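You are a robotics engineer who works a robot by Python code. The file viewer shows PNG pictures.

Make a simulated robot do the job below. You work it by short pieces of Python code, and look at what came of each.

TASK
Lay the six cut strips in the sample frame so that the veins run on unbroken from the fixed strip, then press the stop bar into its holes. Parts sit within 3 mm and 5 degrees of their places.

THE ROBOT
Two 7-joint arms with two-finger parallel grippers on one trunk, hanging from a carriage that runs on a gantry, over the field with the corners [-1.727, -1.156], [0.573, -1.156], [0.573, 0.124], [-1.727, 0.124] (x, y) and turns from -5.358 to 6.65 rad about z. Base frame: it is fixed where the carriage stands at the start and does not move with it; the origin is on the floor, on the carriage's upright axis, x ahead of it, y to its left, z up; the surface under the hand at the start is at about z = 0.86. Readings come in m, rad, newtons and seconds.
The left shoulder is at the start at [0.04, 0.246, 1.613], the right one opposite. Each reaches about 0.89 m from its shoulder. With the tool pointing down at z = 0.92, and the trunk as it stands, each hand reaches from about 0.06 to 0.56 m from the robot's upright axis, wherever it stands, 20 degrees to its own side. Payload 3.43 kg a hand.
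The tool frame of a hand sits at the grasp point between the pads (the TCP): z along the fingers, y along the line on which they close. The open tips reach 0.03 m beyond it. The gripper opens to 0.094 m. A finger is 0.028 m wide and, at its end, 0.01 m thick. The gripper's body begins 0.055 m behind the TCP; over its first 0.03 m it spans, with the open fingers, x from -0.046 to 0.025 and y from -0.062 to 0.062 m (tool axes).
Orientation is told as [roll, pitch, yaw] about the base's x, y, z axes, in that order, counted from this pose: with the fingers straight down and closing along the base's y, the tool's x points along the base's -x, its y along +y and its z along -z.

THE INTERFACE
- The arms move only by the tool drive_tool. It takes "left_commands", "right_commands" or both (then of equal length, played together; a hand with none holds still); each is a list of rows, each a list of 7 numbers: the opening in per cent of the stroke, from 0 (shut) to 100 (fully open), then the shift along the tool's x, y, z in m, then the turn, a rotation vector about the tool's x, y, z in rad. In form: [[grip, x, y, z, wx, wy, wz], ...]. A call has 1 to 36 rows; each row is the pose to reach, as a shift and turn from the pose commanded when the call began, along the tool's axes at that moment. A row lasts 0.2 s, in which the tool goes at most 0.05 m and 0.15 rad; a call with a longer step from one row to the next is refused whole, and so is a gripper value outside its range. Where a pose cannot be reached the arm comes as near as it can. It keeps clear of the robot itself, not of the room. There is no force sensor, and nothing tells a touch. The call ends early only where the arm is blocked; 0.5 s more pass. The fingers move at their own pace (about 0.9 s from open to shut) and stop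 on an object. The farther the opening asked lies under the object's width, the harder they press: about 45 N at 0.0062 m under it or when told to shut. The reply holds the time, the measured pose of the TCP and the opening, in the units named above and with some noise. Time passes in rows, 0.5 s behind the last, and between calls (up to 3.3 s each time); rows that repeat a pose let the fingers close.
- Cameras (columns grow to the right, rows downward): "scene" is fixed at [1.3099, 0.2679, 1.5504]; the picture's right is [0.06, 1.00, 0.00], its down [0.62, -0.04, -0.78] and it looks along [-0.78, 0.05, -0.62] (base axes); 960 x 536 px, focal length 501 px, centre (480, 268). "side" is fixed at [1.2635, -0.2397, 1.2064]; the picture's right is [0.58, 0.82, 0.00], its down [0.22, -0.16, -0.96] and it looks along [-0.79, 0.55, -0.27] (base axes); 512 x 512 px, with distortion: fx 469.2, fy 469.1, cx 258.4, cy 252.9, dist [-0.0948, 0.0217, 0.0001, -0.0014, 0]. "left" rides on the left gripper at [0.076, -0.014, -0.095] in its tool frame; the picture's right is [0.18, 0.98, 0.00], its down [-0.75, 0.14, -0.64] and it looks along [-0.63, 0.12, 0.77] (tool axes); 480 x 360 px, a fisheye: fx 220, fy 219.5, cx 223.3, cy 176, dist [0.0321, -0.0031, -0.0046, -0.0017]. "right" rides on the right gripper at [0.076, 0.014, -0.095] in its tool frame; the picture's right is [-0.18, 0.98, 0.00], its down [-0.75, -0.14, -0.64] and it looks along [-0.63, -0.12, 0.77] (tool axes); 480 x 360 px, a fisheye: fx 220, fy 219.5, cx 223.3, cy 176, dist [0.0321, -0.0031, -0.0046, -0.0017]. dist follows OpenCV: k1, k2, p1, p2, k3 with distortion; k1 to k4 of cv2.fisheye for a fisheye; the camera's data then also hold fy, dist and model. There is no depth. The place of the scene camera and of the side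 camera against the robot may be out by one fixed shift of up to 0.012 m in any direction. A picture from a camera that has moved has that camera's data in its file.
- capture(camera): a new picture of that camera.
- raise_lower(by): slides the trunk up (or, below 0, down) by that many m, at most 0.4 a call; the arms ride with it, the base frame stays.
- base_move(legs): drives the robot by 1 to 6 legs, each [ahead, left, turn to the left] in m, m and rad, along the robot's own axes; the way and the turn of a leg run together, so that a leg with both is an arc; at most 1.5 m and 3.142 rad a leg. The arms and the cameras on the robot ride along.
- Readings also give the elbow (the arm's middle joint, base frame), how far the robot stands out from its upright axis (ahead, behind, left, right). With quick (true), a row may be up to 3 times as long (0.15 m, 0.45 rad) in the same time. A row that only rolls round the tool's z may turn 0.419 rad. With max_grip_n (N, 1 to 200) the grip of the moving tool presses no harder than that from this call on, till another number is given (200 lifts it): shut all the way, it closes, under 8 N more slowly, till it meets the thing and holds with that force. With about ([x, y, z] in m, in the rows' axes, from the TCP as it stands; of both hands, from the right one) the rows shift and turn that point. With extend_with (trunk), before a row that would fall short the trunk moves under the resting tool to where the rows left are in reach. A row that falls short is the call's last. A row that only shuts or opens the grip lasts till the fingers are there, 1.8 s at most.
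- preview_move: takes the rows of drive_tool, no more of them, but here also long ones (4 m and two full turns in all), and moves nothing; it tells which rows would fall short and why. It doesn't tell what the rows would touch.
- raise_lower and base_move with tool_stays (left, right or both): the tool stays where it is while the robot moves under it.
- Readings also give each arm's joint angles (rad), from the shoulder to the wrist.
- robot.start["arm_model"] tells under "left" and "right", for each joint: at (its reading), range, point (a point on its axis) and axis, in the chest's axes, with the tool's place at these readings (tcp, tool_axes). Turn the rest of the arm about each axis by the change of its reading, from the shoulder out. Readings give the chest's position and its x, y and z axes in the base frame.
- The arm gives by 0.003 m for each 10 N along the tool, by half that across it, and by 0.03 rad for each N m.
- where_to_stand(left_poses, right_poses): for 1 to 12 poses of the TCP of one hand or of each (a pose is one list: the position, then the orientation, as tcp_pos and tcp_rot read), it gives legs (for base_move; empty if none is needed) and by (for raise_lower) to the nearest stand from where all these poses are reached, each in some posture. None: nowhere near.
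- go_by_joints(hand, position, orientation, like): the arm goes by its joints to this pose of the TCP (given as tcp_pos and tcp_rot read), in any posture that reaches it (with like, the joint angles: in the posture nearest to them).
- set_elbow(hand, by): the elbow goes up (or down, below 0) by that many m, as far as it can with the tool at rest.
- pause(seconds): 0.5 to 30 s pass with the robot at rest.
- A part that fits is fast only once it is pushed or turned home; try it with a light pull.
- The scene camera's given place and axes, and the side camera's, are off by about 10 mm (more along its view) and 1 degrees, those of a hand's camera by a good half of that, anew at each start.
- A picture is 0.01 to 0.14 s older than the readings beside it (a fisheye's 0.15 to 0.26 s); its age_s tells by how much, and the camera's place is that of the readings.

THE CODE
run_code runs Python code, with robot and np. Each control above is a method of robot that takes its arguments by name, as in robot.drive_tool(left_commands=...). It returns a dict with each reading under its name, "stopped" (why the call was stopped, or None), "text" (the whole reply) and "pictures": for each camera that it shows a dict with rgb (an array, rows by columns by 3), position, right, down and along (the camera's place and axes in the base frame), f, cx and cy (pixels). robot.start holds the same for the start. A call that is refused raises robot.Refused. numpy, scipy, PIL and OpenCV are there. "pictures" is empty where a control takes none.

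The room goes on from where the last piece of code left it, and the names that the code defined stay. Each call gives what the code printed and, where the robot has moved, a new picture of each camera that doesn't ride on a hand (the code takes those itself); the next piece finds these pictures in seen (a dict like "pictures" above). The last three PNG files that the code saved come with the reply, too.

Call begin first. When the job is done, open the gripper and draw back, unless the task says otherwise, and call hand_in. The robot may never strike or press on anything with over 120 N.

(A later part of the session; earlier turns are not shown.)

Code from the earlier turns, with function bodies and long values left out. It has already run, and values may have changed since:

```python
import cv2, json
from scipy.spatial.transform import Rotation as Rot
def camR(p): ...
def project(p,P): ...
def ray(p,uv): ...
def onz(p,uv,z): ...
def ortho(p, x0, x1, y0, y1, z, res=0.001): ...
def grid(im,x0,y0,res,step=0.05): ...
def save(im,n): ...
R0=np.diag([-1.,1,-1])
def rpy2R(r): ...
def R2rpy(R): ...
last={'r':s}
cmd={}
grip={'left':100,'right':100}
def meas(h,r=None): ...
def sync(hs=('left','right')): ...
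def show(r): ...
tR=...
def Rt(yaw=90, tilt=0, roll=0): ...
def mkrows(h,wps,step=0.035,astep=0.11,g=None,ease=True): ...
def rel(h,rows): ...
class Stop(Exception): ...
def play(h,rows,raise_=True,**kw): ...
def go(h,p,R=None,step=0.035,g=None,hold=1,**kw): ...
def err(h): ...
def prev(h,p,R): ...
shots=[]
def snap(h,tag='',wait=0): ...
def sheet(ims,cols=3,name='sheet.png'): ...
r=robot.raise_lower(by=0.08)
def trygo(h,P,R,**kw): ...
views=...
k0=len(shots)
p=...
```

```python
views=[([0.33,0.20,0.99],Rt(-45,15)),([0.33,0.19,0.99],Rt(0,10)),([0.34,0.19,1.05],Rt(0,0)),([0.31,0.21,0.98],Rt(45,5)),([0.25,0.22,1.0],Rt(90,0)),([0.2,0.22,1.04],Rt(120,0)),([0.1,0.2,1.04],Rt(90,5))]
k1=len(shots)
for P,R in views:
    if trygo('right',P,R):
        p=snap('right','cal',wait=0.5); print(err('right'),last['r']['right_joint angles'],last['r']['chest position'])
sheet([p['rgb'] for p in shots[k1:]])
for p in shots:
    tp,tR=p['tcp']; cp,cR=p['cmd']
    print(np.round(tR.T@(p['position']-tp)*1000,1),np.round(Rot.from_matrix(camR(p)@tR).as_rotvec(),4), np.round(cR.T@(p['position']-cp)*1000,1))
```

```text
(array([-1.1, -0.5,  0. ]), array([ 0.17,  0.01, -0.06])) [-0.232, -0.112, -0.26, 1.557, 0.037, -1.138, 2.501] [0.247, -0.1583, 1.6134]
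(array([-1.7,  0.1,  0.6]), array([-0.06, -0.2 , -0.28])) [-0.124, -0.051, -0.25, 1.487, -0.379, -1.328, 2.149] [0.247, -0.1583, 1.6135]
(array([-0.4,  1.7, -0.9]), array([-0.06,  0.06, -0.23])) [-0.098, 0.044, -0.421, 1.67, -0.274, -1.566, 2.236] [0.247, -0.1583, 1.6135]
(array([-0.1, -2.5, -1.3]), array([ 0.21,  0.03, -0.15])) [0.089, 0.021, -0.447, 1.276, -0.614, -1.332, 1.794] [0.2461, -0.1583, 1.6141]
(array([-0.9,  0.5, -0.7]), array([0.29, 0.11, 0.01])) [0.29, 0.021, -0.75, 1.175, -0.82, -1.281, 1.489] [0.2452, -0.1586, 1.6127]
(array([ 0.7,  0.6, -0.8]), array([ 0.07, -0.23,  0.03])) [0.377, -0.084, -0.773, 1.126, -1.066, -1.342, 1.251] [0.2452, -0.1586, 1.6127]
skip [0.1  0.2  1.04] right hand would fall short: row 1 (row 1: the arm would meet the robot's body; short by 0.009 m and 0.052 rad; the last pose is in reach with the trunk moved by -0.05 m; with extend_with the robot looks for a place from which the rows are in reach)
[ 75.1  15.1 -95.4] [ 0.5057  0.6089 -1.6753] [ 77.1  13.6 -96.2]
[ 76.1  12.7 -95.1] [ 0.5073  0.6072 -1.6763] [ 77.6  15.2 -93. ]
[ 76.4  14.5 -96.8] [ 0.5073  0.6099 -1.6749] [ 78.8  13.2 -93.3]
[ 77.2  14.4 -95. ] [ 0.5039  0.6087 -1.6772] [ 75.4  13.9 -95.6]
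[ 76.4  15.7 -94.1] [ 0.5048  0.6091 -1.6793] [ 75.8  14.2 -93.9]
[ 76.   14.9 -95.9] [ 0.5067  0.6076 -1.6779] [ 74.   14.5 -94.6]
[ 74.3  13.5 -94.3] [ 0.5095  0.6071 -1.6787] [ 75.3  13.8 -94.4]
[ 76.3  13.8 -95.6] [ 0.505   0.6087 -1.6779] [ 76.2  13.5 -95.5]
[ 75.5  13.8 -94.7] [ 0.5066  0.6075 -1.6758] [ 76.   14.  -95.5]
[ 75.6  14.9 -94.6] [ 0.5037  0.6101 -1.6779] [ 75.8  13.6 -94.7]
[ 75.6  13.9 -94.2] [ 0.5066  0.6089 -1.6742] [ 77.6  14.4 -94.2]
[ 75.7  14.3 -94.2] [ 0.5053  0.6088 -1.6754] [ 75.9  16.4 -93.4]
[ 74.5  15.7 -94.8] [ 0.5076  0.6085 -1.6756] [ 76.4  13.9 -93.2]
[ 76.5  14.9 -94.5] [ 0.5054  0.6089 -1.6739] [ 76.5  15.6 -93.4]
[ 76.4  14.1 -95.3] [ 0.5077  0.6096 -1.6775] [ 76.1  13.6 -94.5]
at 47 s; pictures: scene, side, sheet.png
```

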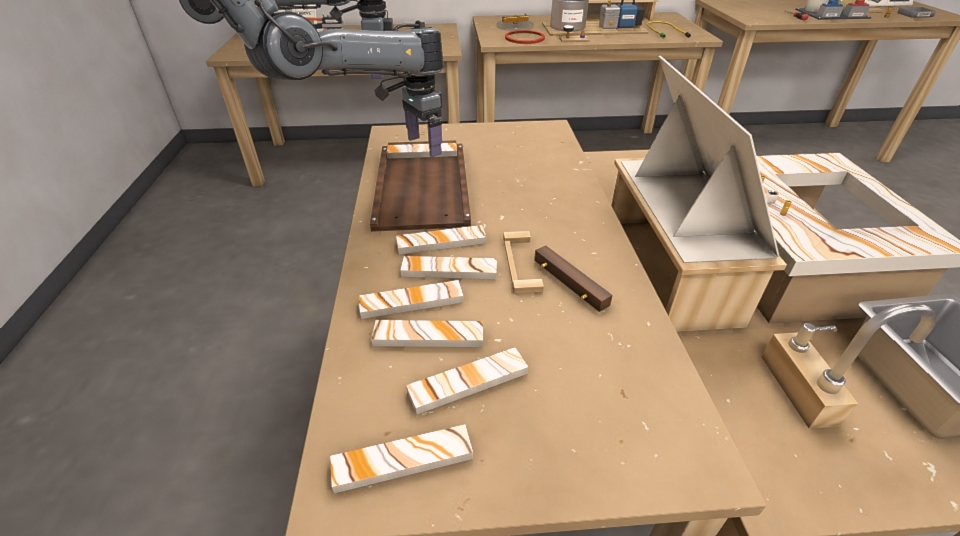

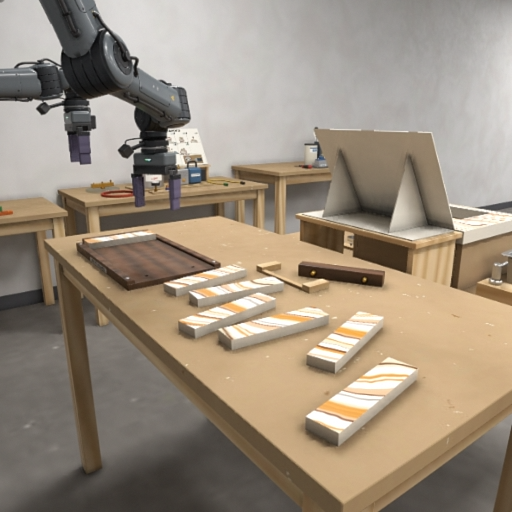

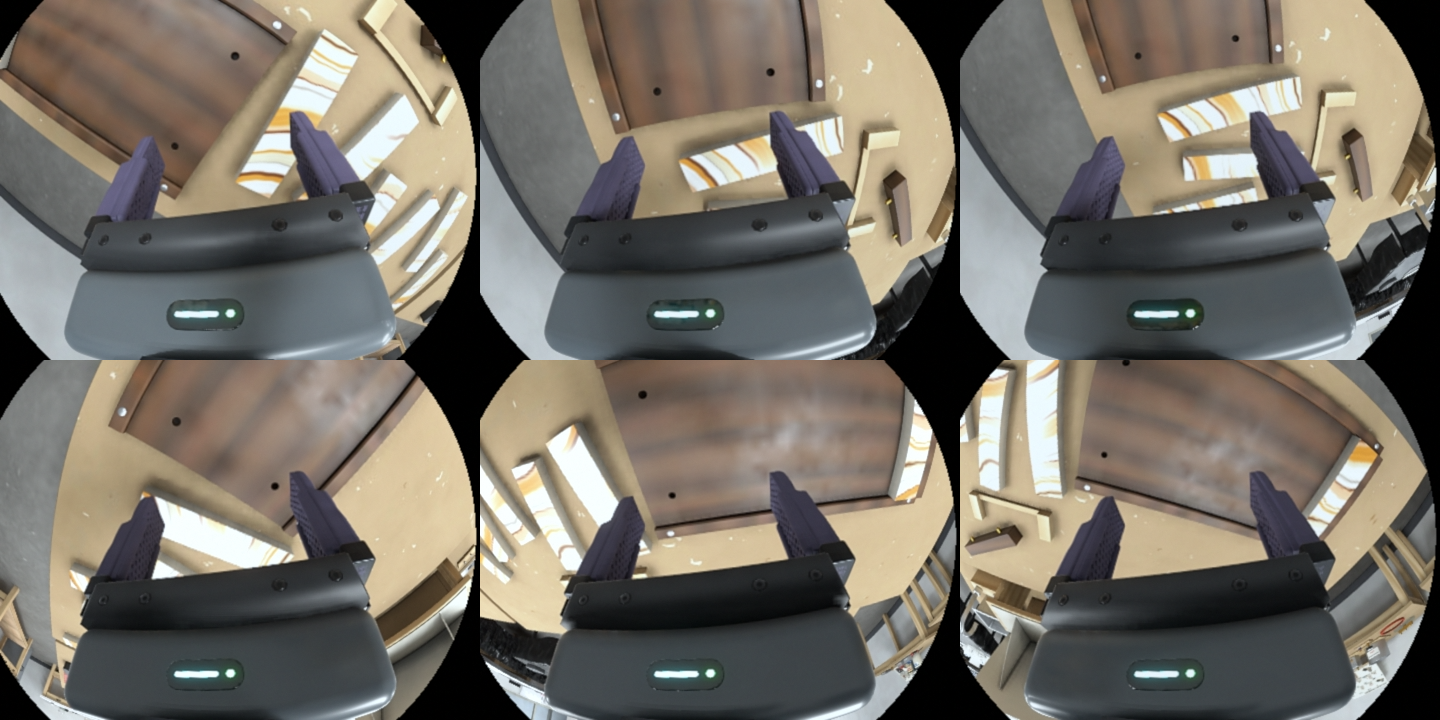

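```python
from scipy.optimize import least_squares
def tri(obs):
    A=np.zeros((3,3));b=np.zeros(3)
    for p,uv in obs:
        d=ray(p,uv)[0]; M=np.eye(3)-np.outer(d,d); A+=M; b+=M@p['position']
    return np.linalg.solve(A,b)
S=shots
PT={'H1':tri([(S[0],(202,104)),(S[7],(247,191)),(S[10],(177,91))]),'H2':tri([(S[0],(219,179)),(S[7],(250,93)),(S[10],(290,72))]),
'S1':tri([(S[0],(182,70)),(S[10],(136,117))]),'S2':tri([(S[0],(216,208)),(S[7],(265,47)),(S[10],(338,84))]),
'S3':tri([(S[0],(426,56)),(S[8],(57,220))]),'S4':tri([(S[0],(412,178)),(S[7],(17,84))])}
print(PT)
def blob(p,uv,dark,rad=9):
    g=p['rgb'].astype(np.float32); g=g[...,0] if dark else g[...,2]
    u,v=int(round(uv[0])),int(round(uv[1]))
    if u<rad+6 or v<5 or u>480-rad-7 or v>300: return None
    gp=cv2.copyMakeBorder(g,30,30,30,30,cv2.BORDER_REPLICATE)
    gs=cv2.GaussianBlur(gp,(0,0),1.3)-cv2.GaussianBlur(gp,(0,0),5)
    if dark: gs=-gs
    w=gs[v+30-rad:v+30+rad+1,u+30-rad:u+30+rad+1]; iy,ix=np.unravel_index(w.argmax(),w.shape)
    u2,v2=u-rad+ix,v-rad+iy
    q=7; w=gp[v2+30-q:v2+30+q+1,u2+30-q:u2+30+q+1].copy()
    if dark:
        bg=np.median(np.r_[w[0],w[-1],w[:,0],w[:,-1]]); w=bg-w
    else:
        bg=np.percentile(w,35); w=w-bg
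    pk=w[q-2:q+3,q-2:q+3].max()
    m=(w>0.4*pk).astype(np.uint8); n,l=cv2.connectedComponents(m); lab=l[q,q]
    if lab==0 or pk<35: return None
    m=l==lab
    if m[0].any() or m[-1].any() or m[:,0].any() or m[:,-1].any(): return None
    ww=np.clip(w-0.4*pk,0,0.4*pk)*m; Y,X=np.mgrid[-q:q+1,-q:q+1]
    return np.array([u2+(ww*X).sum()/ww.sum(),v2+(ww*Y).sum()/ww.sum()])
def detect(idx):
    ob=[]
    for i in idx:
        p=shots[i]
        for n,P in PT.items():
            uv=project(fix(p),P); b=blob(p,uv,n[0]=='H',rad=5)
            if b is not None: ob.append((i,n,b))
    return ob
CAL={'left':np.zeros(6),'right':np.zeros(6)}
def fix(p,c=None):
    if 'hand' not in p: return p
    c=CAL[p['hand']] if c is None else c
    q=dict(p); R=camR(p); u,_,vt=np.linalg.svd(R); R=u@vt
    q['position']=p['position']+R.T@c[:3]; R2=Rot.from_rotvec(c[3:6]).as_matrix()@R
    q['right'],q['down'],q['along']=R2; q.pop('hand'); return q
obs=detect(range(len(shots))); print(len(obs))
def ba(obs,hands=('right',),fixpts=False):
    names=list(PT)
    def unpack(x):
        C=dict(CAL)
        for k,h in enumerate(hands): C[h]=x[6*k:6*k+6]
        P=PT if fixpts else {n:x[6*len(hands)+3*j:6*len(hands)+3*j+3] for j,n in enumerate(names)}
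        return C,P
    def f(x):
        C,P=unpack(x)
        r=[project(fix(shots[i],C[shots[i]['hand']]),P[n])-uv for i,n,uv in obs]
        pri=[np.r_[C[h][:3]/0.006,C[h][3:]/0.012]*0.3 for h in hands]
        return np.concatenate(r+pri)
    x0=np.concatenate([CAL[h] for h in hands]+([] if fixpts else [PT[n] for n in names]))
    o=least_squares(f,x0,loss='soft_l1',f_scale=0.4,x_scale=0.001)
    C,P=unpack(o.x); res=f(o.x)[:2*len(obs)].reshape(-1,2)
    sd=np.sqrt(np.diag(np.linalg.inv(o.jac.T@o.jac)))*0.3
    return C,P,res,sd
C,P,res,sd=ba(obs)
print(np.round(C['right']*1000,2),np.round(sd*1000,2)); print({k:np.round(v,4) for k,v in P.items()})
for o,r_ in zip(obs,res): print(o[0],o[1],np.round(o[2],1),np.round(r_,2))
```

```text
{'H1': array([0.2932689 , 0.14411588, 0.86052457]), 'H2': array([0.29304361, 0.26525559, 0.85987134]), 'S1': array([0.30842335, 0.09302578, 0.8745286 ]), 'S2': array([0.30898571, 0.31848034, 0.86431379]), 'S3': array([-0.08546354,  0.09308522,  0.85903338]), 'S4': array([-0.07259039,  0.31943157,  0.86638541])}
51
[ 0.61  5.07 -7.73  4.44 -1.98 -1.86] [0.34 0.66 0.63 1.97 1.16 1.21 0.15 0.16 1.06 0.16 0.28 1.16 0.19 0.23
 1.03 0.25 0.51 1.39 2.55 0.62 2.57 1.97 0.92 1.99]
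{'H1': array([0.2937, 0.1445, 0.8736]), 'H2': array([0.2936, 0.2641, 0.874 ]), 'S1': array([0.309 , 0.0951, 0.8819]), 'S2': array([0.3087, 0.3154, 0.8816]), 'S3': array([-0.0598,  0.0938,  0.882 ]), 'S4': array([-0.068 ,  0.3162,  0.8757])}
0 H1 [202.2 103.4] [ 0.17 -0.36]
0 H2 [218.9 178.8] [ 0.06 -0.44]
0 S1 [181.7  70.4] [ 0.21 -0.17]
0 S2 [215.6 208. ] [ 0.14 -0.15]
0 S3 [425.2  56. ] [-0.1  -0.12]
0 S4 [410.1 175.5] [0.07 0.24]
1 H1 [190.2 109.8] [-0.05  0.08]
1 H2 [213.5 202.3] [-0.07  0.5 ]
1 S1 [162.   67.1] [-0.06  0.05]
2 H1 [237. 138.] [-0.23  0.9 ]
2 S1 [213.6 101.1] [-0.13  1.54]
3 H1 [160.6 141.7] [ 0.06 -0.09]
3 H2 [240.4 189.6] [-0.07  0.05]
3 S1 [119.5 133.9] [ 0.02 -0.44]
4 H1 [195.7 153.4] [-0.41  0.48]
4 S2 [337.1 146.1] [-1.82  1.64]
5 H1 [198.1 196.3] [-0.14 -0.42]
5 S1 [160.7 215.2] [ 0.14 -0.14]
6 H1 [213.2 175.6] [ 0.08 -0.86]
6 H2 [274.2  96.2] [-0.07 -0.88]
6 S1 [201.6 211.2] [ 0.25 -0.28]
6 S2 [314.6  69.6] [-0.23 -1.29]
7 H1 [247.3 191.3] [ 0.3 -0. ]
7 H2 [250.3  92.5] [ 0.42 -0.03]
7 S2 [265.4  46.6] [ 0.24 -0.14]
7 S4 [16.7 84.1] [ 0.65 -0.17]
8 H2 [252.7 126.5] [0.05 0.34]
8 S2 [263.9  90.9] [0.07 0.21]
8 S3 [ 62.8 220.8] [-0.33  0.15]
8 S4 [ 59.3 106.1] [-0.43  0.46]
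9 H1 [174.4 145.6] [ 0.   -0.03]
9 H2 [234.6  55.6] [-0.05  0.07]
9 S1 [164.2 186.2] [0.06 0.22]
9 S2 [276.8  24.6] [ 0.05 -0.08]
10 H1 [176.7  91. ] [0.45 0.2 ]
10 H2 [290.1  71.8] [0.38 0.36]
10 S1 [136.8 116.2] [0.35 0.42]
10 S2 [338.8  83.2] [0.51 0.29]
11 H1 [177.6  55.4] [-0.33 -0.2 ]
11 H2 [275.1  38. ] [-0.36 -0.15]
11 S1 [143.1  78.2] [-0.39 -0.06]
11 S2 [318.   47.8] [-0.28 -0.14]
12 H1 [176.1  61.2] [-0.29 -0.76]
12 H2 [274.5 125.8] [-0.02 -0.38]
12 S1 [122.8  52. ] [-0.31 -0.7 ]
13 H1 [162.2  34.3] [-0.01  0.32]
13 H2 [191.7 135. ] [-0.19  0.19]
13 S2 [190.3 173.1] [-0.01  0.21]
14 H2 [143.8  94.4] [0.51 0.14]
14 S2 [126.8 127.3] [ 0.7  -0.03]
14 S3 [415.9  86. ] [-0.24  0.11]
at 47 s; pictures: none, as the robot has not moved
```

```python
CAL.update(C); PT.update(P)
k2=len(shots)
go('right',[0.40,0.22,1.03],Rt(90,0))
views=[([0.42,0.20,1.0],Rt(90,10)),([0.55,0.18,1.0],Rt(90,10)),([0.68,0.2,1.0],Rt(90,10)),([0.72,0.22,1.02],Rt(45,10)),([0.72,0.22,1.02],Rt(0,10)),([0.6,0.22,1.0],Rt(0,10)),([0.5,0.23,1.0],Rt(0,10)),([0.42,0.25,1.0],Rt(-80,20)),([0.55,0.22,1.0],Rt(-80,20))]
for P_,R in views:
    if trygo('right',P_,R):
        p=snap('right','strips',wait=0.5); print(err('right'),last['r']['right_joint angles'],last['r']['chest position'])
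sheet([p['rgb'] for p in shots[k2:]])
```

```text
(array([-0.9, -0.5, -1.1]), array([ 0.32, -0.06, -0.21])) [0.106, 0.045, -0.105, 1.278, -1.241, -1.503, 1.299] [0.2447, -0.158, 1.6124]
(array([0.8, 2.4, 0.6]), array([ 0.32, -0.06, -0.21])) [0.019, 0.082, 0.255, 1.361, -1.248, -1.546, 0.951] [0.2447, -0.158, 1.6123]
(array([-3.7,  0.8, -3.2]), array([ 0.2 , -0.06, -0.04])) [0.124, 0.272, 0.356, 1.14, -1.154, -1.424, 0.695] [0.2447, -0.158, 1.6122]
(array([-1.1, -0.1, -0.3]), array([ 0.18, -0.1 , -0.03])) [0.215, 0.178, 0.682, 1.114, -0.946, -1.559, 0.993] [0.2447, -0.158, 1.6122]
(array([-1.1, -0.6,  0.2]), array([0.06, 0.08, 0.22])) [0.188, 0.047, 0.82, 1.258, -0.621, -1.548, 1.344] [0.2447, -0.158, 1.6122]
(array([-2.2,  0.5, -1.7]), array([0.06, 0.2 , 0.28])) [0.04, -0.094, 0.567, 1.407, -0.504, -1.477, 1.473] [0.2447, -0.158, 1.6122]
(array([ 0.2,  0.1, -0.5]), array([0.06, 0.2 , 0.28])) [-0.031, -0.126, 0.302, 1.461, -0.452, -1.438, 1.676] [0.2447, -0.158, 1.6125]
(array([ 1. ,  1.8, -0.6]), array([0.19, 0.2 , 0.13])) [-0.202, -0.185, -0.051, 1.566, 0.213, -1.012, 2.71] [0.2454, -0.1581, 1.6138]
(array([-1.3,  0.3,  0.1]), array([0.19, 0.2 , 0.13])) [-0.211, -0.202, 0.382, 1.637, -0.22, -1.068, 2.707] [0.2454, -0.1581, 1.6133]
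at 68 s; pictures: scene, side, sheet.png
```

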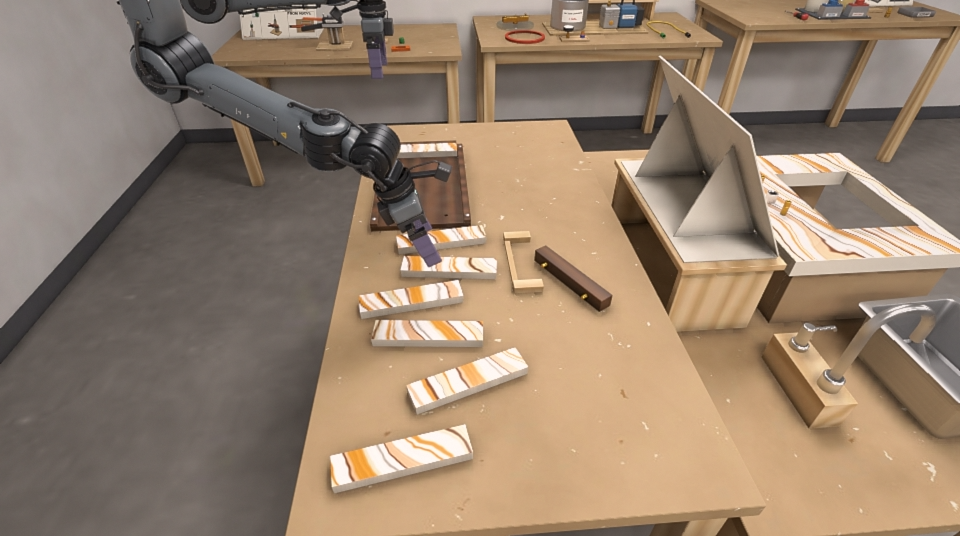

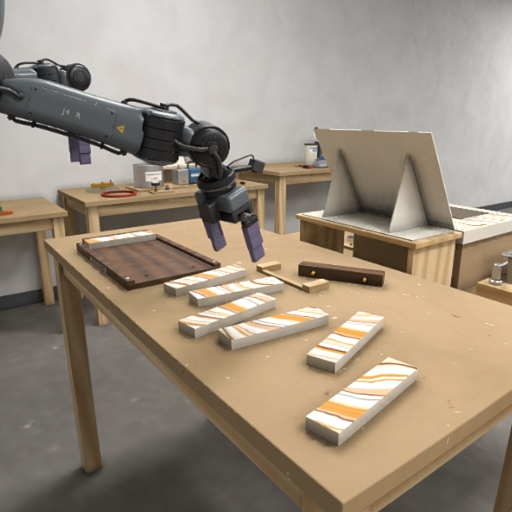

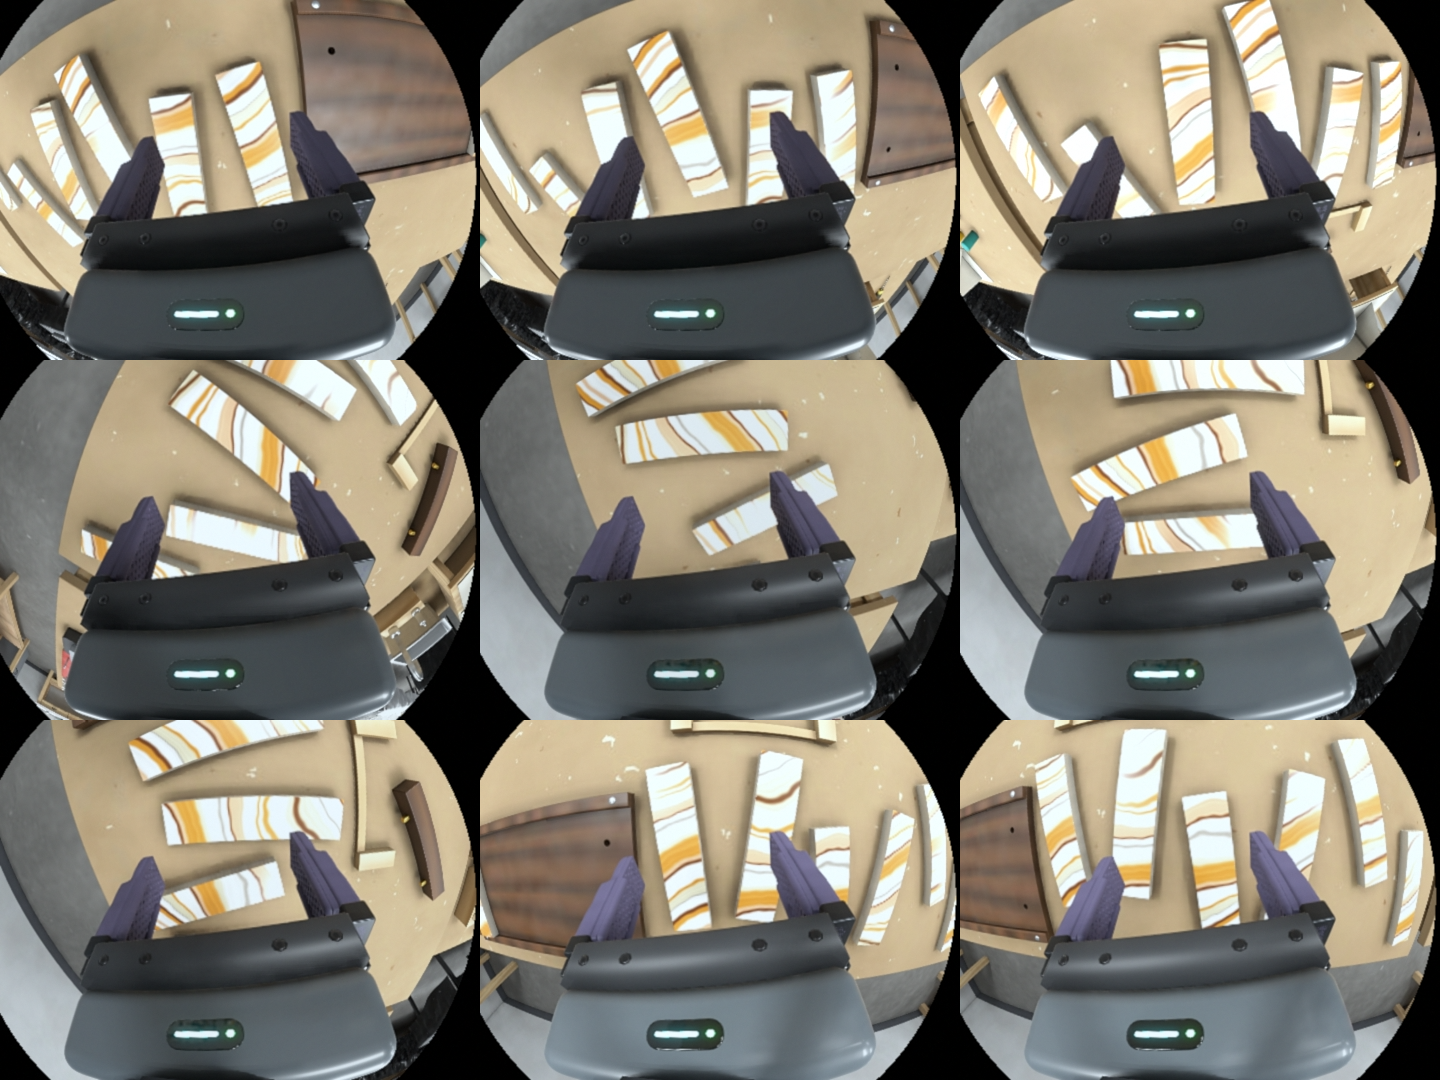

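```python
go('right',[0.62,0.2,1.08],Rt(45,0))
k3=len(shots)
views=[([-0.03,0.20,1.03],Rt(90,10)),([-0.03,0.19,1.0],Rt(90,15)),([0.1,0.2,1.04],Rt(90,5)),([0.24,0.17,1.02],Rt(90,5)),([0.26,0.2,1.0],Rt(50,5)),([0.30,0.2,1.0],Rt(10,5)),([0.2,0.2,1.02],Rt(135,10)),([0.2,0.2,1.0],Rt(180,10)),([0.18,0.21,1.03],Rt(225,15)),([0.2,0.23,1.02],Rt(260,20)),([-0.02,0.22,1.0],Rt(260,20)),([-0.06,0.21,1.0],Rt(180,10)),([-0.06,0.21,1.02],Rt(135,10))]
for P_,R in views:
    if trygo('left',P_,R):
        p=snap('left','cal',wait=0.5); print(err('left'),last['r']['left_joint angles'],last['r']['chest position'])
sheet([p['rgb'] for p in shots[k3:]],cols=4)
```

```text
(array([-2.4, -1.8,  2.9]), array([-0.08,  0.11,  0.22])) [-0.14, 0.005, 0.094, 1.642, 0.072, -1.681, -0.127] [0.2454, -0.1581, 1.6134]
(array([-1.1, -0.1,  1.2]), array([ 0.05, -0.11,  0.21])) [-0.099, 0.009, 0.091, 1.506, 0.07, -1.67, -0.124] [0.2454, -0.1581, 1.6134]
(array([ 2. , -1.2,  1.7]), array([-0.39, -0.  ,  0.18])) [-0.143, 0.023, -0.283, 1.682, 0.175, -1.628, 0.148] [0.2454, -0.1581, 1.6134]
(array([-1.4, -0.1,  0.2]), array([-0.39, -0.  ,  0.18])) [-0.045, -0.045, -0.632, 1.487, 0.276, -1.55, 0.396] [0.2454, -0.1581, 1.6134]
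(array([-1.4, -0.2,  0.3]), array([-0.03, -0.05, -0.15])) [0.091, -0.066, -0.651, 1.293, -0.045, -1.492, 0.033] [0.2454, -0.1581, 1.6134]
(array([-1.1,  0.6,  0.8]), array([-0.03,  0.15,  0.26])) [0.204, -0.08, -0.785, 1.182, -0.312, -1.452, -0.265] [0.2454, -0.1581, 1.6134]
(array([-1.8,  0.5,  0.1]), array([-0.3 ,  0.26,  0.26])) [-0.066, -0.164, -0.368, 1.473, 0.527, -1.538, 0.665] [0.2454, -0.1581, 1.6134]
(array([-2.2, -0.2,  0.2]), array([ 0.17,  0.03, -0.12])) [-0.161, -0.18, -0.265, 1.51, 0.22, -1.346, 1.623] [0.2454, -0.1581, 1.6138]
(array([-1.8,  1.5,  1.4]), array([-0.03,  0.11,  0.03])) [-0.262, -0.164, -0.255, 1.691, 0.246, -1.239, 2.332] [0.2454, -0.1581, 1.6139]
(array([-2.7,  0. , -0.1]), array([-0.02, -0.11, -0.19])) [-0.215, -0.175, -0.415, 1.571, 0.595, -1.002, 2.763] [0.2443, -0.1587, 1.613]
(array([ 0.7, -1.3, -2.1]), array([-0.02, -0.11, -0.19])) [-0.291, -0.199, 0.311, 1.689, -0.155, -1.04, 2.775] [0.2443, -0.1587, 1.6128]
(array([0.5, 0.6, 1.1]), array([-0.11,  0.15,  0.01])) [-0.037, 0.012, 0.496, 1.429, -1.133, -1.37, 2.227] [0.2452, -0.158, 1.6155]
(array([-0.4, -0.1,  0.1]), array([-0.06, -0.06, -0.01])) [0.063, -0.08, 0.614, 1.417, -1.232, -1.639, 1.456] [0.2452, -0.158, 1.612]
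at 106 s; pictures: scene, side, sheet.png
```

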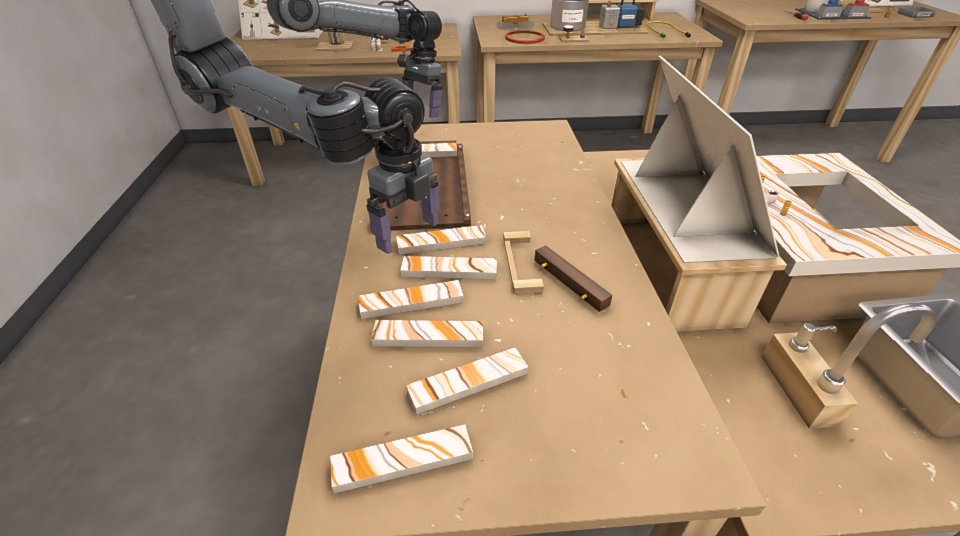

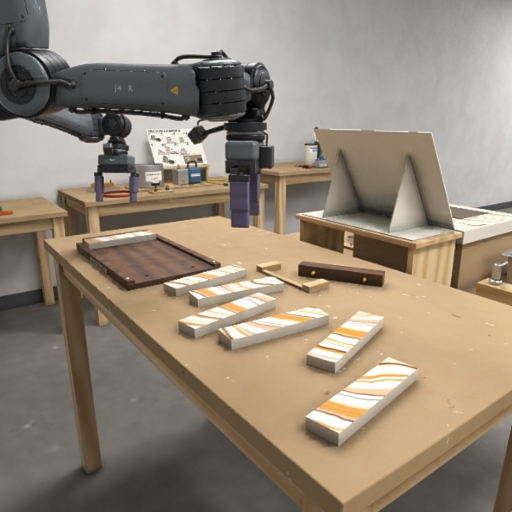

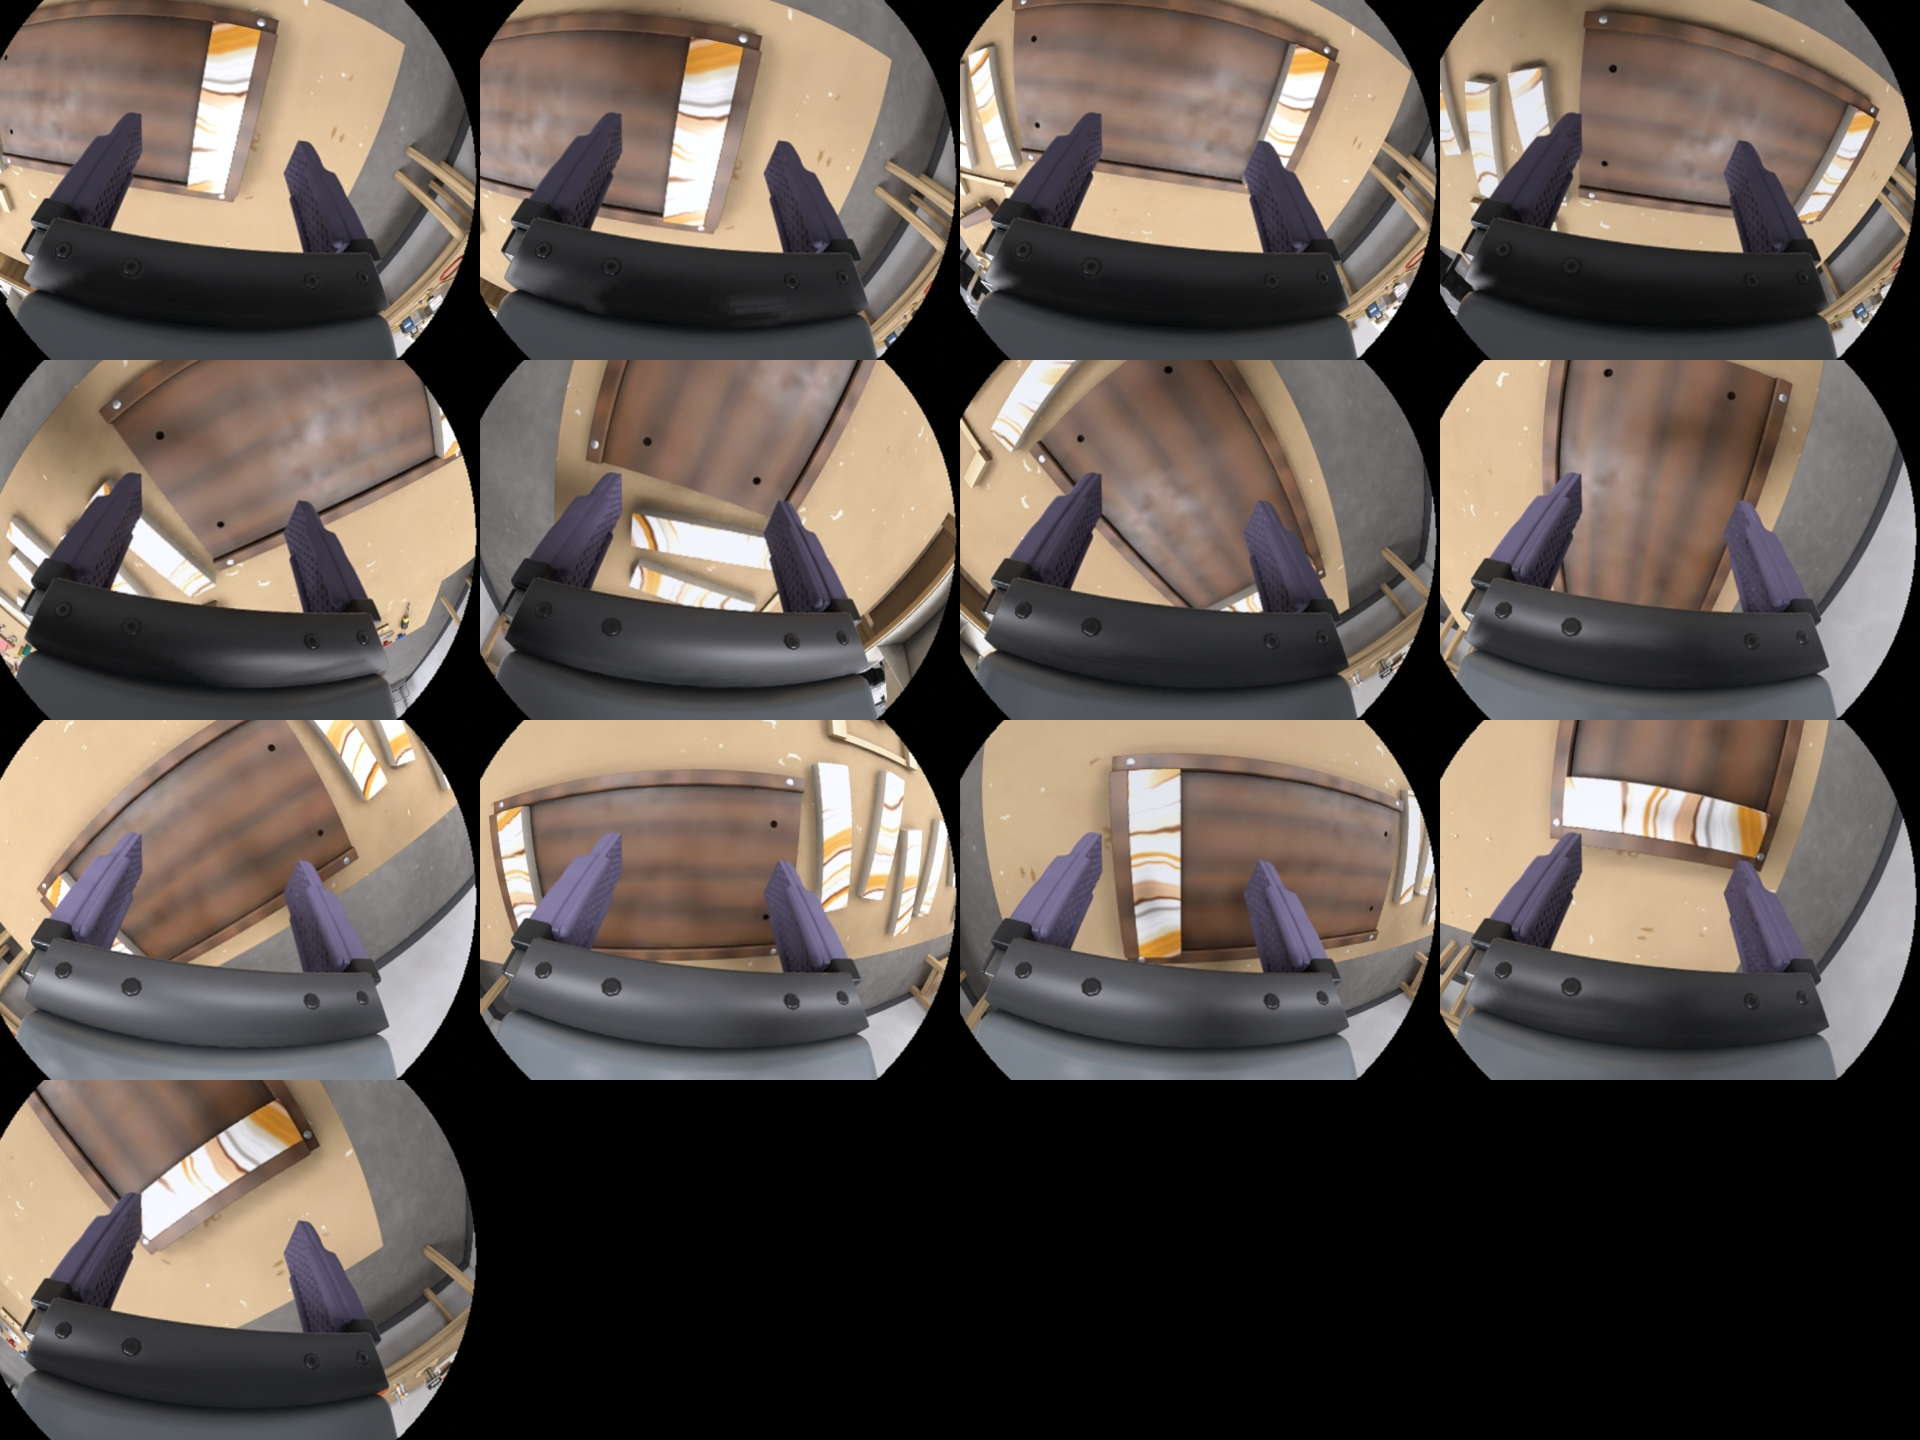

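```python
PT['S4']=np.array([-0.06,0.315,0.882])
def detect(idx,rad=5):
    ob=[]
    for i in idx:
        p=shots[i]
        for n,P in PT.items():
            uv=project(fix(p),P); b=blob(p,uv,n[0]=='H',rad=rad)
            if b is not None: ob.append((i,n,b))
    return ob
oL=detect(range(k3,len(shots)),rad=9)
C,P,res,sd=ba(oL,hands=('left',),fixpts=True); CAL.update(C)
print(np.round(C['left']*1000,2), np.median(np.linalg.norm(res,axis=1)))
for it in range(2):
    obs=detect(range(len(shots)),rad=3)
    C,P,res,sd=ba(obs,hands=('left','right'))
    obs=[o for o,r_ in zip(obs,res) if np.linalg.norm(r_)<1.5]
    C,P,res,sd=ba(obs,hands=('left','right')); CAL.update(C); PT.update(P)
print(len(obs),np.sqrt((res**2).mean()))
for h in C: print(h,np.round(C[h]*1000,2))
print(np.round(sd*1000,2)); print({k:np.round(v,4) for k,v in P.items()})
for i in range(len(shots)):
    rr=[r_ for o,r_ in zip(obs,res) if o[0]==i]
    if rr: print(i,len(rr),np.round(np.mean(rr,0),2),np.round(np.std(rr,0),2))
```

```text
[ 3.71 -1.27 11.16  2.    2.03  3.46] 0.9617041049055477
108 0.48757859903589257
left [ 3.6  -1.61 12.2   1.81  2.04  3.76]
right [ 1.37  4.33 -7.35  5.26  0.29 -2.85]
[0.27 0.63 0.52 2.17 0.89 0.58 0.24 0.51 0.5  1.52 0.76 0.53 0.11 0.13
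 0.63 0.11 0.14 0.62 0.14 0.18 0.64 0.14 0.18 0.62 0.36 0.27 0.7  0.31
 0.37 0.82]
{'H1': array([0.2935, 0.1447, 0.8724]), 'H2': array([0.2937, 0.2647, 0.8724]), 'S1': array([0.3088, 0.0954, 0.8811]), 'S2': array([0.309 , 0.3156, 0.881 ]), 'S3': array([-0.0611,  0.095 ,  0.8808]), 'S4': array([-0.0606,  0.3163,  0.8813])}
0 5 [0.18 0.05] [0.08 0.27]
1 3 [-0.1   0.57] [0.04 0.1 ]
2 1 [-0.35  0.91] [0. 0.]
3 3 [ 0.25 -0.01] [0.06 0.08]
4 1 [-0.29  0.38] [0. 0.]
5 2 [ 0.18 -0.34] [0.16 0.22]
6 5 [ 0.06 -0.95] [0.14 0.3 ]
7 5 [ 0.16 -0.26] [0.12 0.11]
8 4 [-0.    0.03] [0.16 0.28]
9 4 [0.02 0.05] [0.02 0.09]
10 4 [0.45 0.47] [0.04 0.11]
11 4 [-0.35 -0.12] [0.04 0.09]
12 3 [-0.26 -0.31] [0.1  0.11]
13 3 [-0.22  0.55] [0.04 0.16]
14 3 [0.2  0.53] [0.36 0.21]
15 2 [ 0.03 -0.31] [0.01 0.03]
16 4 [-0.12 -0.44] [0.21 0.16]
17 2 [-0.05  0.17] [0.01 0.1 ]
22 2 [0.11 0.63] [0.01 0.07]
23 4 [-0.46 -0.12] [0.09 0.15]
24 3 [0.91 0.07] [0.86 0.17]
26 4 [ 0.25 -0.45] [0.35 0.22]
27 4 [-0.87 -0.58] [0.2  0.19]
28 5 [-0.08 -0.72] [0.22 1.1 ]
29 3 [0.01 0.36] [0.05 0.04]
30 4 [-0.22  0.14] [0.23 0.2 ]
31 3 [-0.43  0.52] [0.22 0.13]
32 4 [-0.6   0.29] [0.21 0.19]
33 4 [0.18 1.09] [0.29 0.22]
34 6 [ 0.26 -0.09] [0.14 0.3 ]
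35 2 [ 0.34 -0.28] [0.11 0.04]
36 2 [ 0.73 -0.21] [0.19 0.06]
at 106 s; pictures: none, as the robot has not moved
```

```python
MOUNT={}
for h in ('left','right'):
    ss=[p for p in shots if p['hand']==h]
    t=np.mean([p['tcp'][1].T@(p['position']-p['tcp'][0]) for p in ss],0)
    Rm=Rot.from_matrix([camR(p)@p['tcp'][1] for p in ss]).mean().as_matrix()
    MOUNT[h]=(t,Rm); print(h,np.round(t*1000,2),np.round(Rm,4),np.round(np.std([p['tcp'][1].T@(p['position']-p['tcp'][0]) for p in ss],0)*1000,2))
def camtcp(p):
    t,Rm=MOUNT[p['hand']]; R=camR(p); u,_,vt=np.linalg.svd(R); R=u@vt
    tR=R.T@Rm; return p['position']-tR@t,tR
def withpose(p,tp,tR):
    t,Rm=MOUNT[p['hand']]; q=dict(p); q['position']=tp+tR@t; q['right'],q['down'],q['along']=Rm@tR.T; return q
def blend(p,w):
    srcs=[camtcp(p),p['tcp'],p['cmd']]
    tp=sum(a*b[0] for a,b in zip(w,srcs)); R=sum(a*b[1] for a,b in zip(w,srcs)); u,_,vt=np.linalg.svd(R)
    return withpose(p,tp,u@vt)
orig=list(shots)
for w in [(1,0,0),(0,1,0),(0,0,1),(.5,.5,0),(.75,.25,0),(.4,.4,.2),(.7,0,.3),(.5,0,.5)]:
    shots=[blend(p,w) for p in orig]
    C,P,res,sd=ba(obs,hands=('left','right')); print(w,np.round(np.sqrt((res**2).mean()),3),np.round(C['left']*1000,1),np.round(C['right']*1000,1),np.round(P['H1'],4))
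shots=orig
```

```text
left [ 75.85 -14.62 -94.88] [[ 1.841e-01  9.829e-01 -5.000e-04]
 [-7.533e-01  1.408e-01 -6.424e-01]
 [-6.313e-01  1.187e-01  7.664e-01]] [1.39 0.7  0.9 ]
right [ 75.72  14.32 -94.83] [[-1.843e-01  9.829e-01 -8.000e-04]
 [-7.536e-01 -1.418e-01 -6.418e-01]
 [-6.310e-01 -1.177e-01  7.668e-01]] [0.76 0.86 0.71]
(1, 0, 0) 0.488 [ 3.6 -1.6 12.2  1.8  2.   3.8] [ 1.4  4.3 -7.4  5.3  0.3 -2.8] [0.2935 0.1447 0.8724]
(0, 1, 0) 0.555 [ 4.2 -1.7 11.5  2.5  2.   5.2] [ 0.3  3.7 -7.6  8.4 -2.3 -3. ] [0.2933 0.1443 0.8735]
(0, 0, 1) 0.681 [ 4.6  1.8  7.9 -1.8  4.4  1.5] [  0.5   4.9 -11.7  12.9   1.7  -6.4] [0.2939 0.1441 0.8785]
(0.5, 0.5, 0) 0.384 [ 3.9 -1.9 11.7  3.   2.2  4.2] [ 1.   3.9 -7.4  7.2 -0.6 -3.2] [0.2934 0.1445 0.873 ]
(0.75, 0.25, 0) 0.399 [ 3.8 -1.8 11.9  2.6  2.2  3.9] [ 1.2  4.1 -7.4  6.3 -0.1 -3.1] [0.2935 0.1446 0.8727]
(0.4, 0.4, 0.2) 0.328 [ 4.1 -1.3 11.   2.3  2.9  3.8] [ 1.   4.  -8.2  8.5  0.1 -3.6] [0.2935 0.1444 0.8739]
(0.7, 0, 0.3) 0.407 [ 4.  -0.7 10.8  1.4  3.1  3.1] [ 1.3  4.4 -8.6  7.6  1.2 -3.9] [0.2936 0.1445 0.8742]
(0.5, 0, 0.5) 0.428 [ 4.1 -0.1  9.9  1.   3.5  2.6] [ 1.1  4.6 -9.6  9.1  1.6 -4.7] [0.2937 0.1444 0.8755]
at 106 s; pictures: none, as the robot has not moved
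```

```python
orig=list(shots)
shots=[blend(p,(.43,.43,.14)) for p in orig]
C,P,res,sd=ba(obs,hands=('left','right')); CAL.update(C); PT.update(P)
print(np.round(C['left']*1000,1),np.round(C['right']*1000,1),{k:np.round(v,4) for k,v in P.items()})
shots=orig
def V(p,w=(.5,.5,0)):
    if isinstance(p,(int,np.integer)): p=shots[p]
    return fix(blend(p,w))
def best(p):
    a,b=camtcp(p),p['tcp']; R=a[1]+b[1]; u,_,vt=np.linalg.svd(R); return (a[0]+b[0])/2,u@vt
def og(i,x0,x1,y0,y1,z,res=0.0005,step=0.02): return grid(ortho(V(i),x0,x1,y0,y1,z,res),x0,y0,res,step)
sheet([og(i,-0.1,0.04,0.07,0.34,0.892) for i in (24,25,26,34,35,36)],cols=2,name='a.png')
sheet([og(i,0.3,0.76,0.05,0.45,0.88,0.001,0.05) for i in (10,15,16,17,19,20,21,22)],cols=4,name='b.png')
```

```text
[ 4.1 -1.4 11.2  2.4  2.7  3.9] [ 1.   3.9 -8.   8.1 -0.1 -3.5] {'H1': array([0.2935, 0.1444, 0.8736]), 'H2': array([0.2937, 0.2644, 0.8735]), 'S1': array([0.3086, 0.0952, 0.8821]), 'S2': array([0.309 , 0.3152, 0.8821]), 'S3': array([-0.0602,  0.0948,  0.8821]), 'S4': array([-0.0599,  0.3158,  0.8823])}
at 106 s; pictures: a.png, b.png
```

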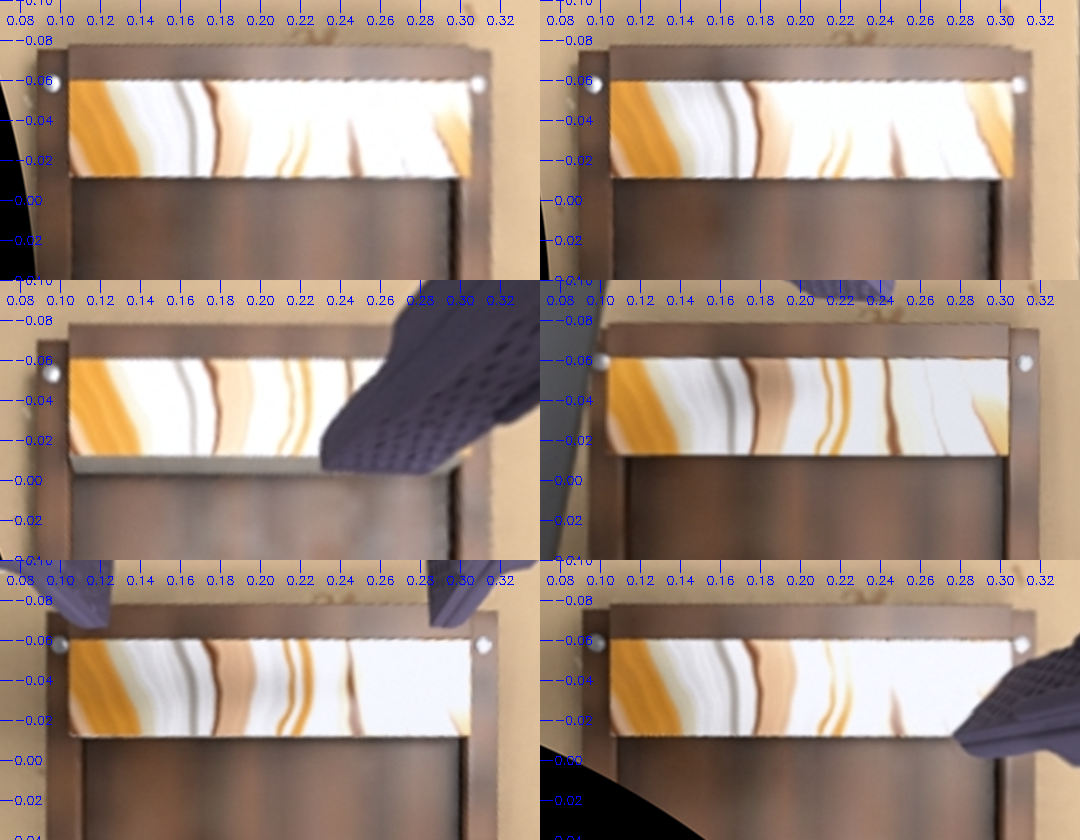

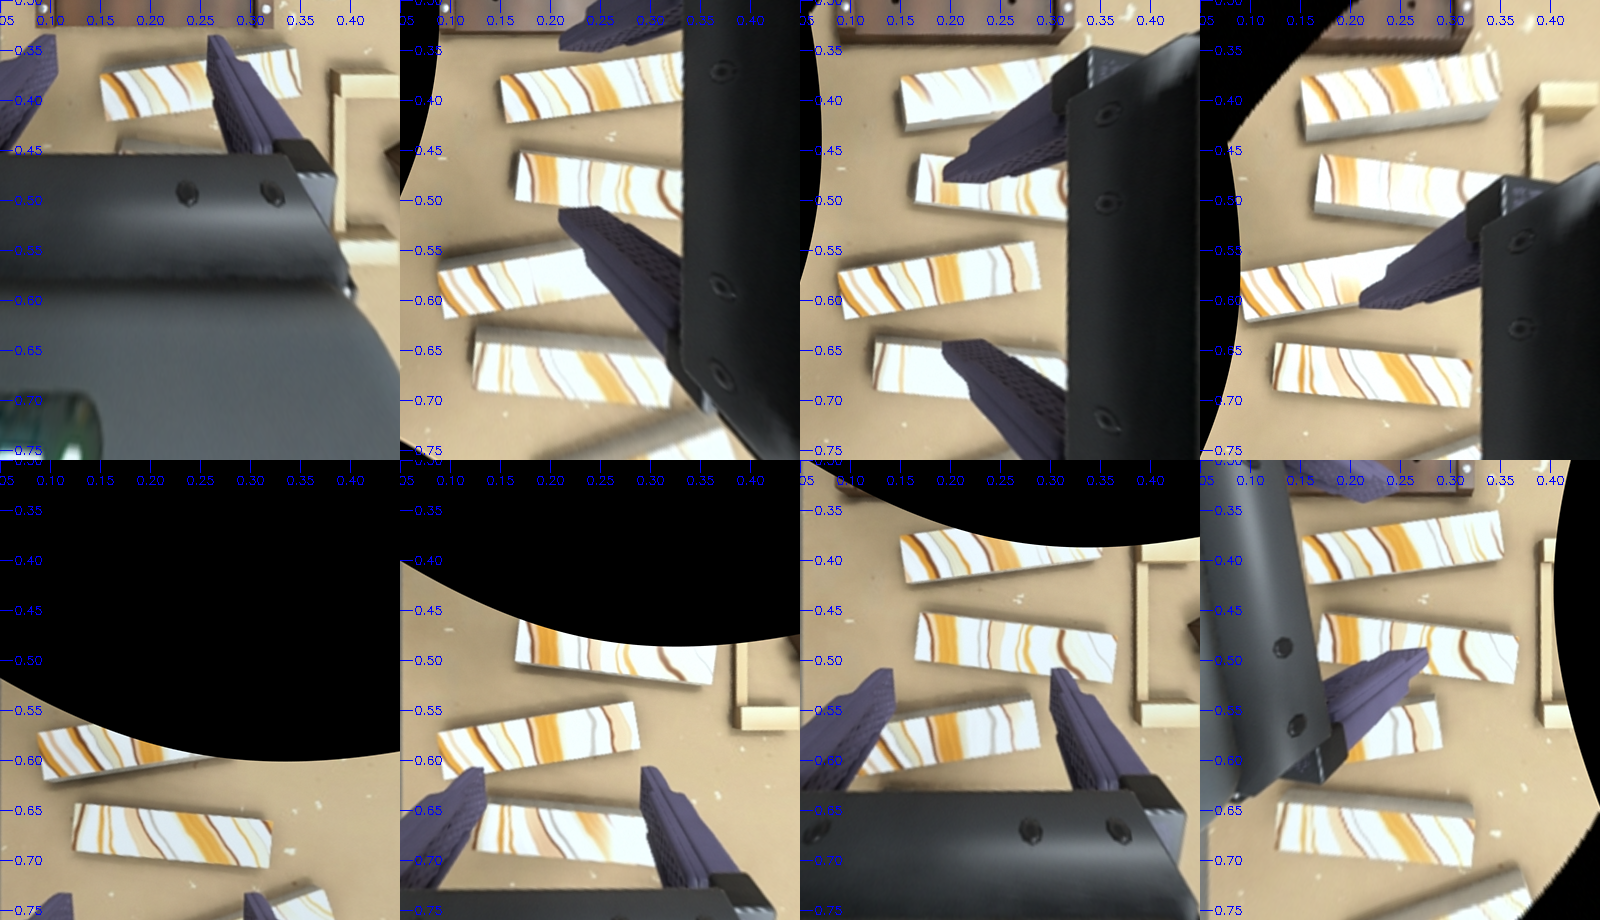

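```python
go('left',[-0.04,0.15,1.1],Rt(90,0))
def base_to(x,y,hd=np.pi/2,**kw):
    r=last['r']; cx,cy=r['chest position'][:2]; ax=r['chest axes'][0]; h=np.arctan2(ax[1],ax[0])
    d=np.array([x-cx,y-cy]); a=d@[np.cos(h),np.sin(h)]; l=d@[-np.sin(h),np.cos(h)]
    dh=(hd-h+np.pi)%(2*np.pi)-np.pi
    r=robot.base_move(legs=[[float(a),float(l),float(dh)]],**kw); last['r']=r
    if r['stopped']: print(r['text'])
    r=robot.pause(seconds=0.5); last['r']=r; sync(); print('base',r['robot x, y, heading'],r['chest position'])
base_to(0.5,-0.12)
k4=len(shots)
views=[([0.92,0.2,1.02],Rt(90,5)),([0.8,0.28,1.02],Rt(90,5)),([0.84,0.29,1.02],Rt(10,5)),([0.93,0.22,1.03],Rt(0,0)),([0.8,0.3,1.03],Rt(-70,15)),([0.9,0.22,1.03],Rt(-70,15))]
for P_,R in views:
    if trygo('right',P_,R):
        p=snap('right','strips',wait=0.5); print(err('right'),last['r']['right_joint angles'],last['r']['chest position'])
sheet([p['rgb'] for p in shots[k4:]]); print(k4,len(shots))
```

```text
base [0.5078, -0.1185, 1.572] [0.5063, -0.1175, 1.6143]
(array([ 1.2, -0.4, -1. ]), array([-0.21,  0.11,  0.06])) [-0.059, 0.087, 0.607, 1.473, -1.208, -1.511, 0.592] [0.5063, -0.1175, 1.6144]
(array([ 1.7, -3.3, -1. ]), array([-0.21,  0.11,  0.06])) [0.047, 0.066, 0.243, 1.398, -0.979, -1.532, 0.724] [0.5052, -0.1161, 1.6134]
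(array([0.7, 0.8, 1.3]), array([-0.12,  0.02,  0.15])) [0.023, -0.049, 0.398, 1.47, -0.349, -1.518, 1.342] [0.5052, -0.1161, 1.6134]
(array([ 2.5,  2.1, -0.1]), array([ 0.  , -0.17,  0.17])) [-0.105, -0.04, 0.581, 1.62, -0.326, -1.504, 1.309] [0.5052, -0.1161, 1.6134]
(array([0.9, 1.3, 1.5]), array([-0.17, -0.  , -0.06])) [-0.093, -0.206, 0.368, 1.639, -0.07, -1.286, 2.454] [0.5052, -0.1161, 1.613]
(array([ 2.2, -0.1, -0.9]), array([-0.17, -0.  , -0.06])) [-0.091, -0.232, 0.833, 1.693, -0.656, -1.316, 2.58] [0.5052, -0.1161, 1.6136]
37 43
at 129 s; pictures: scene, side, sheet.png
```

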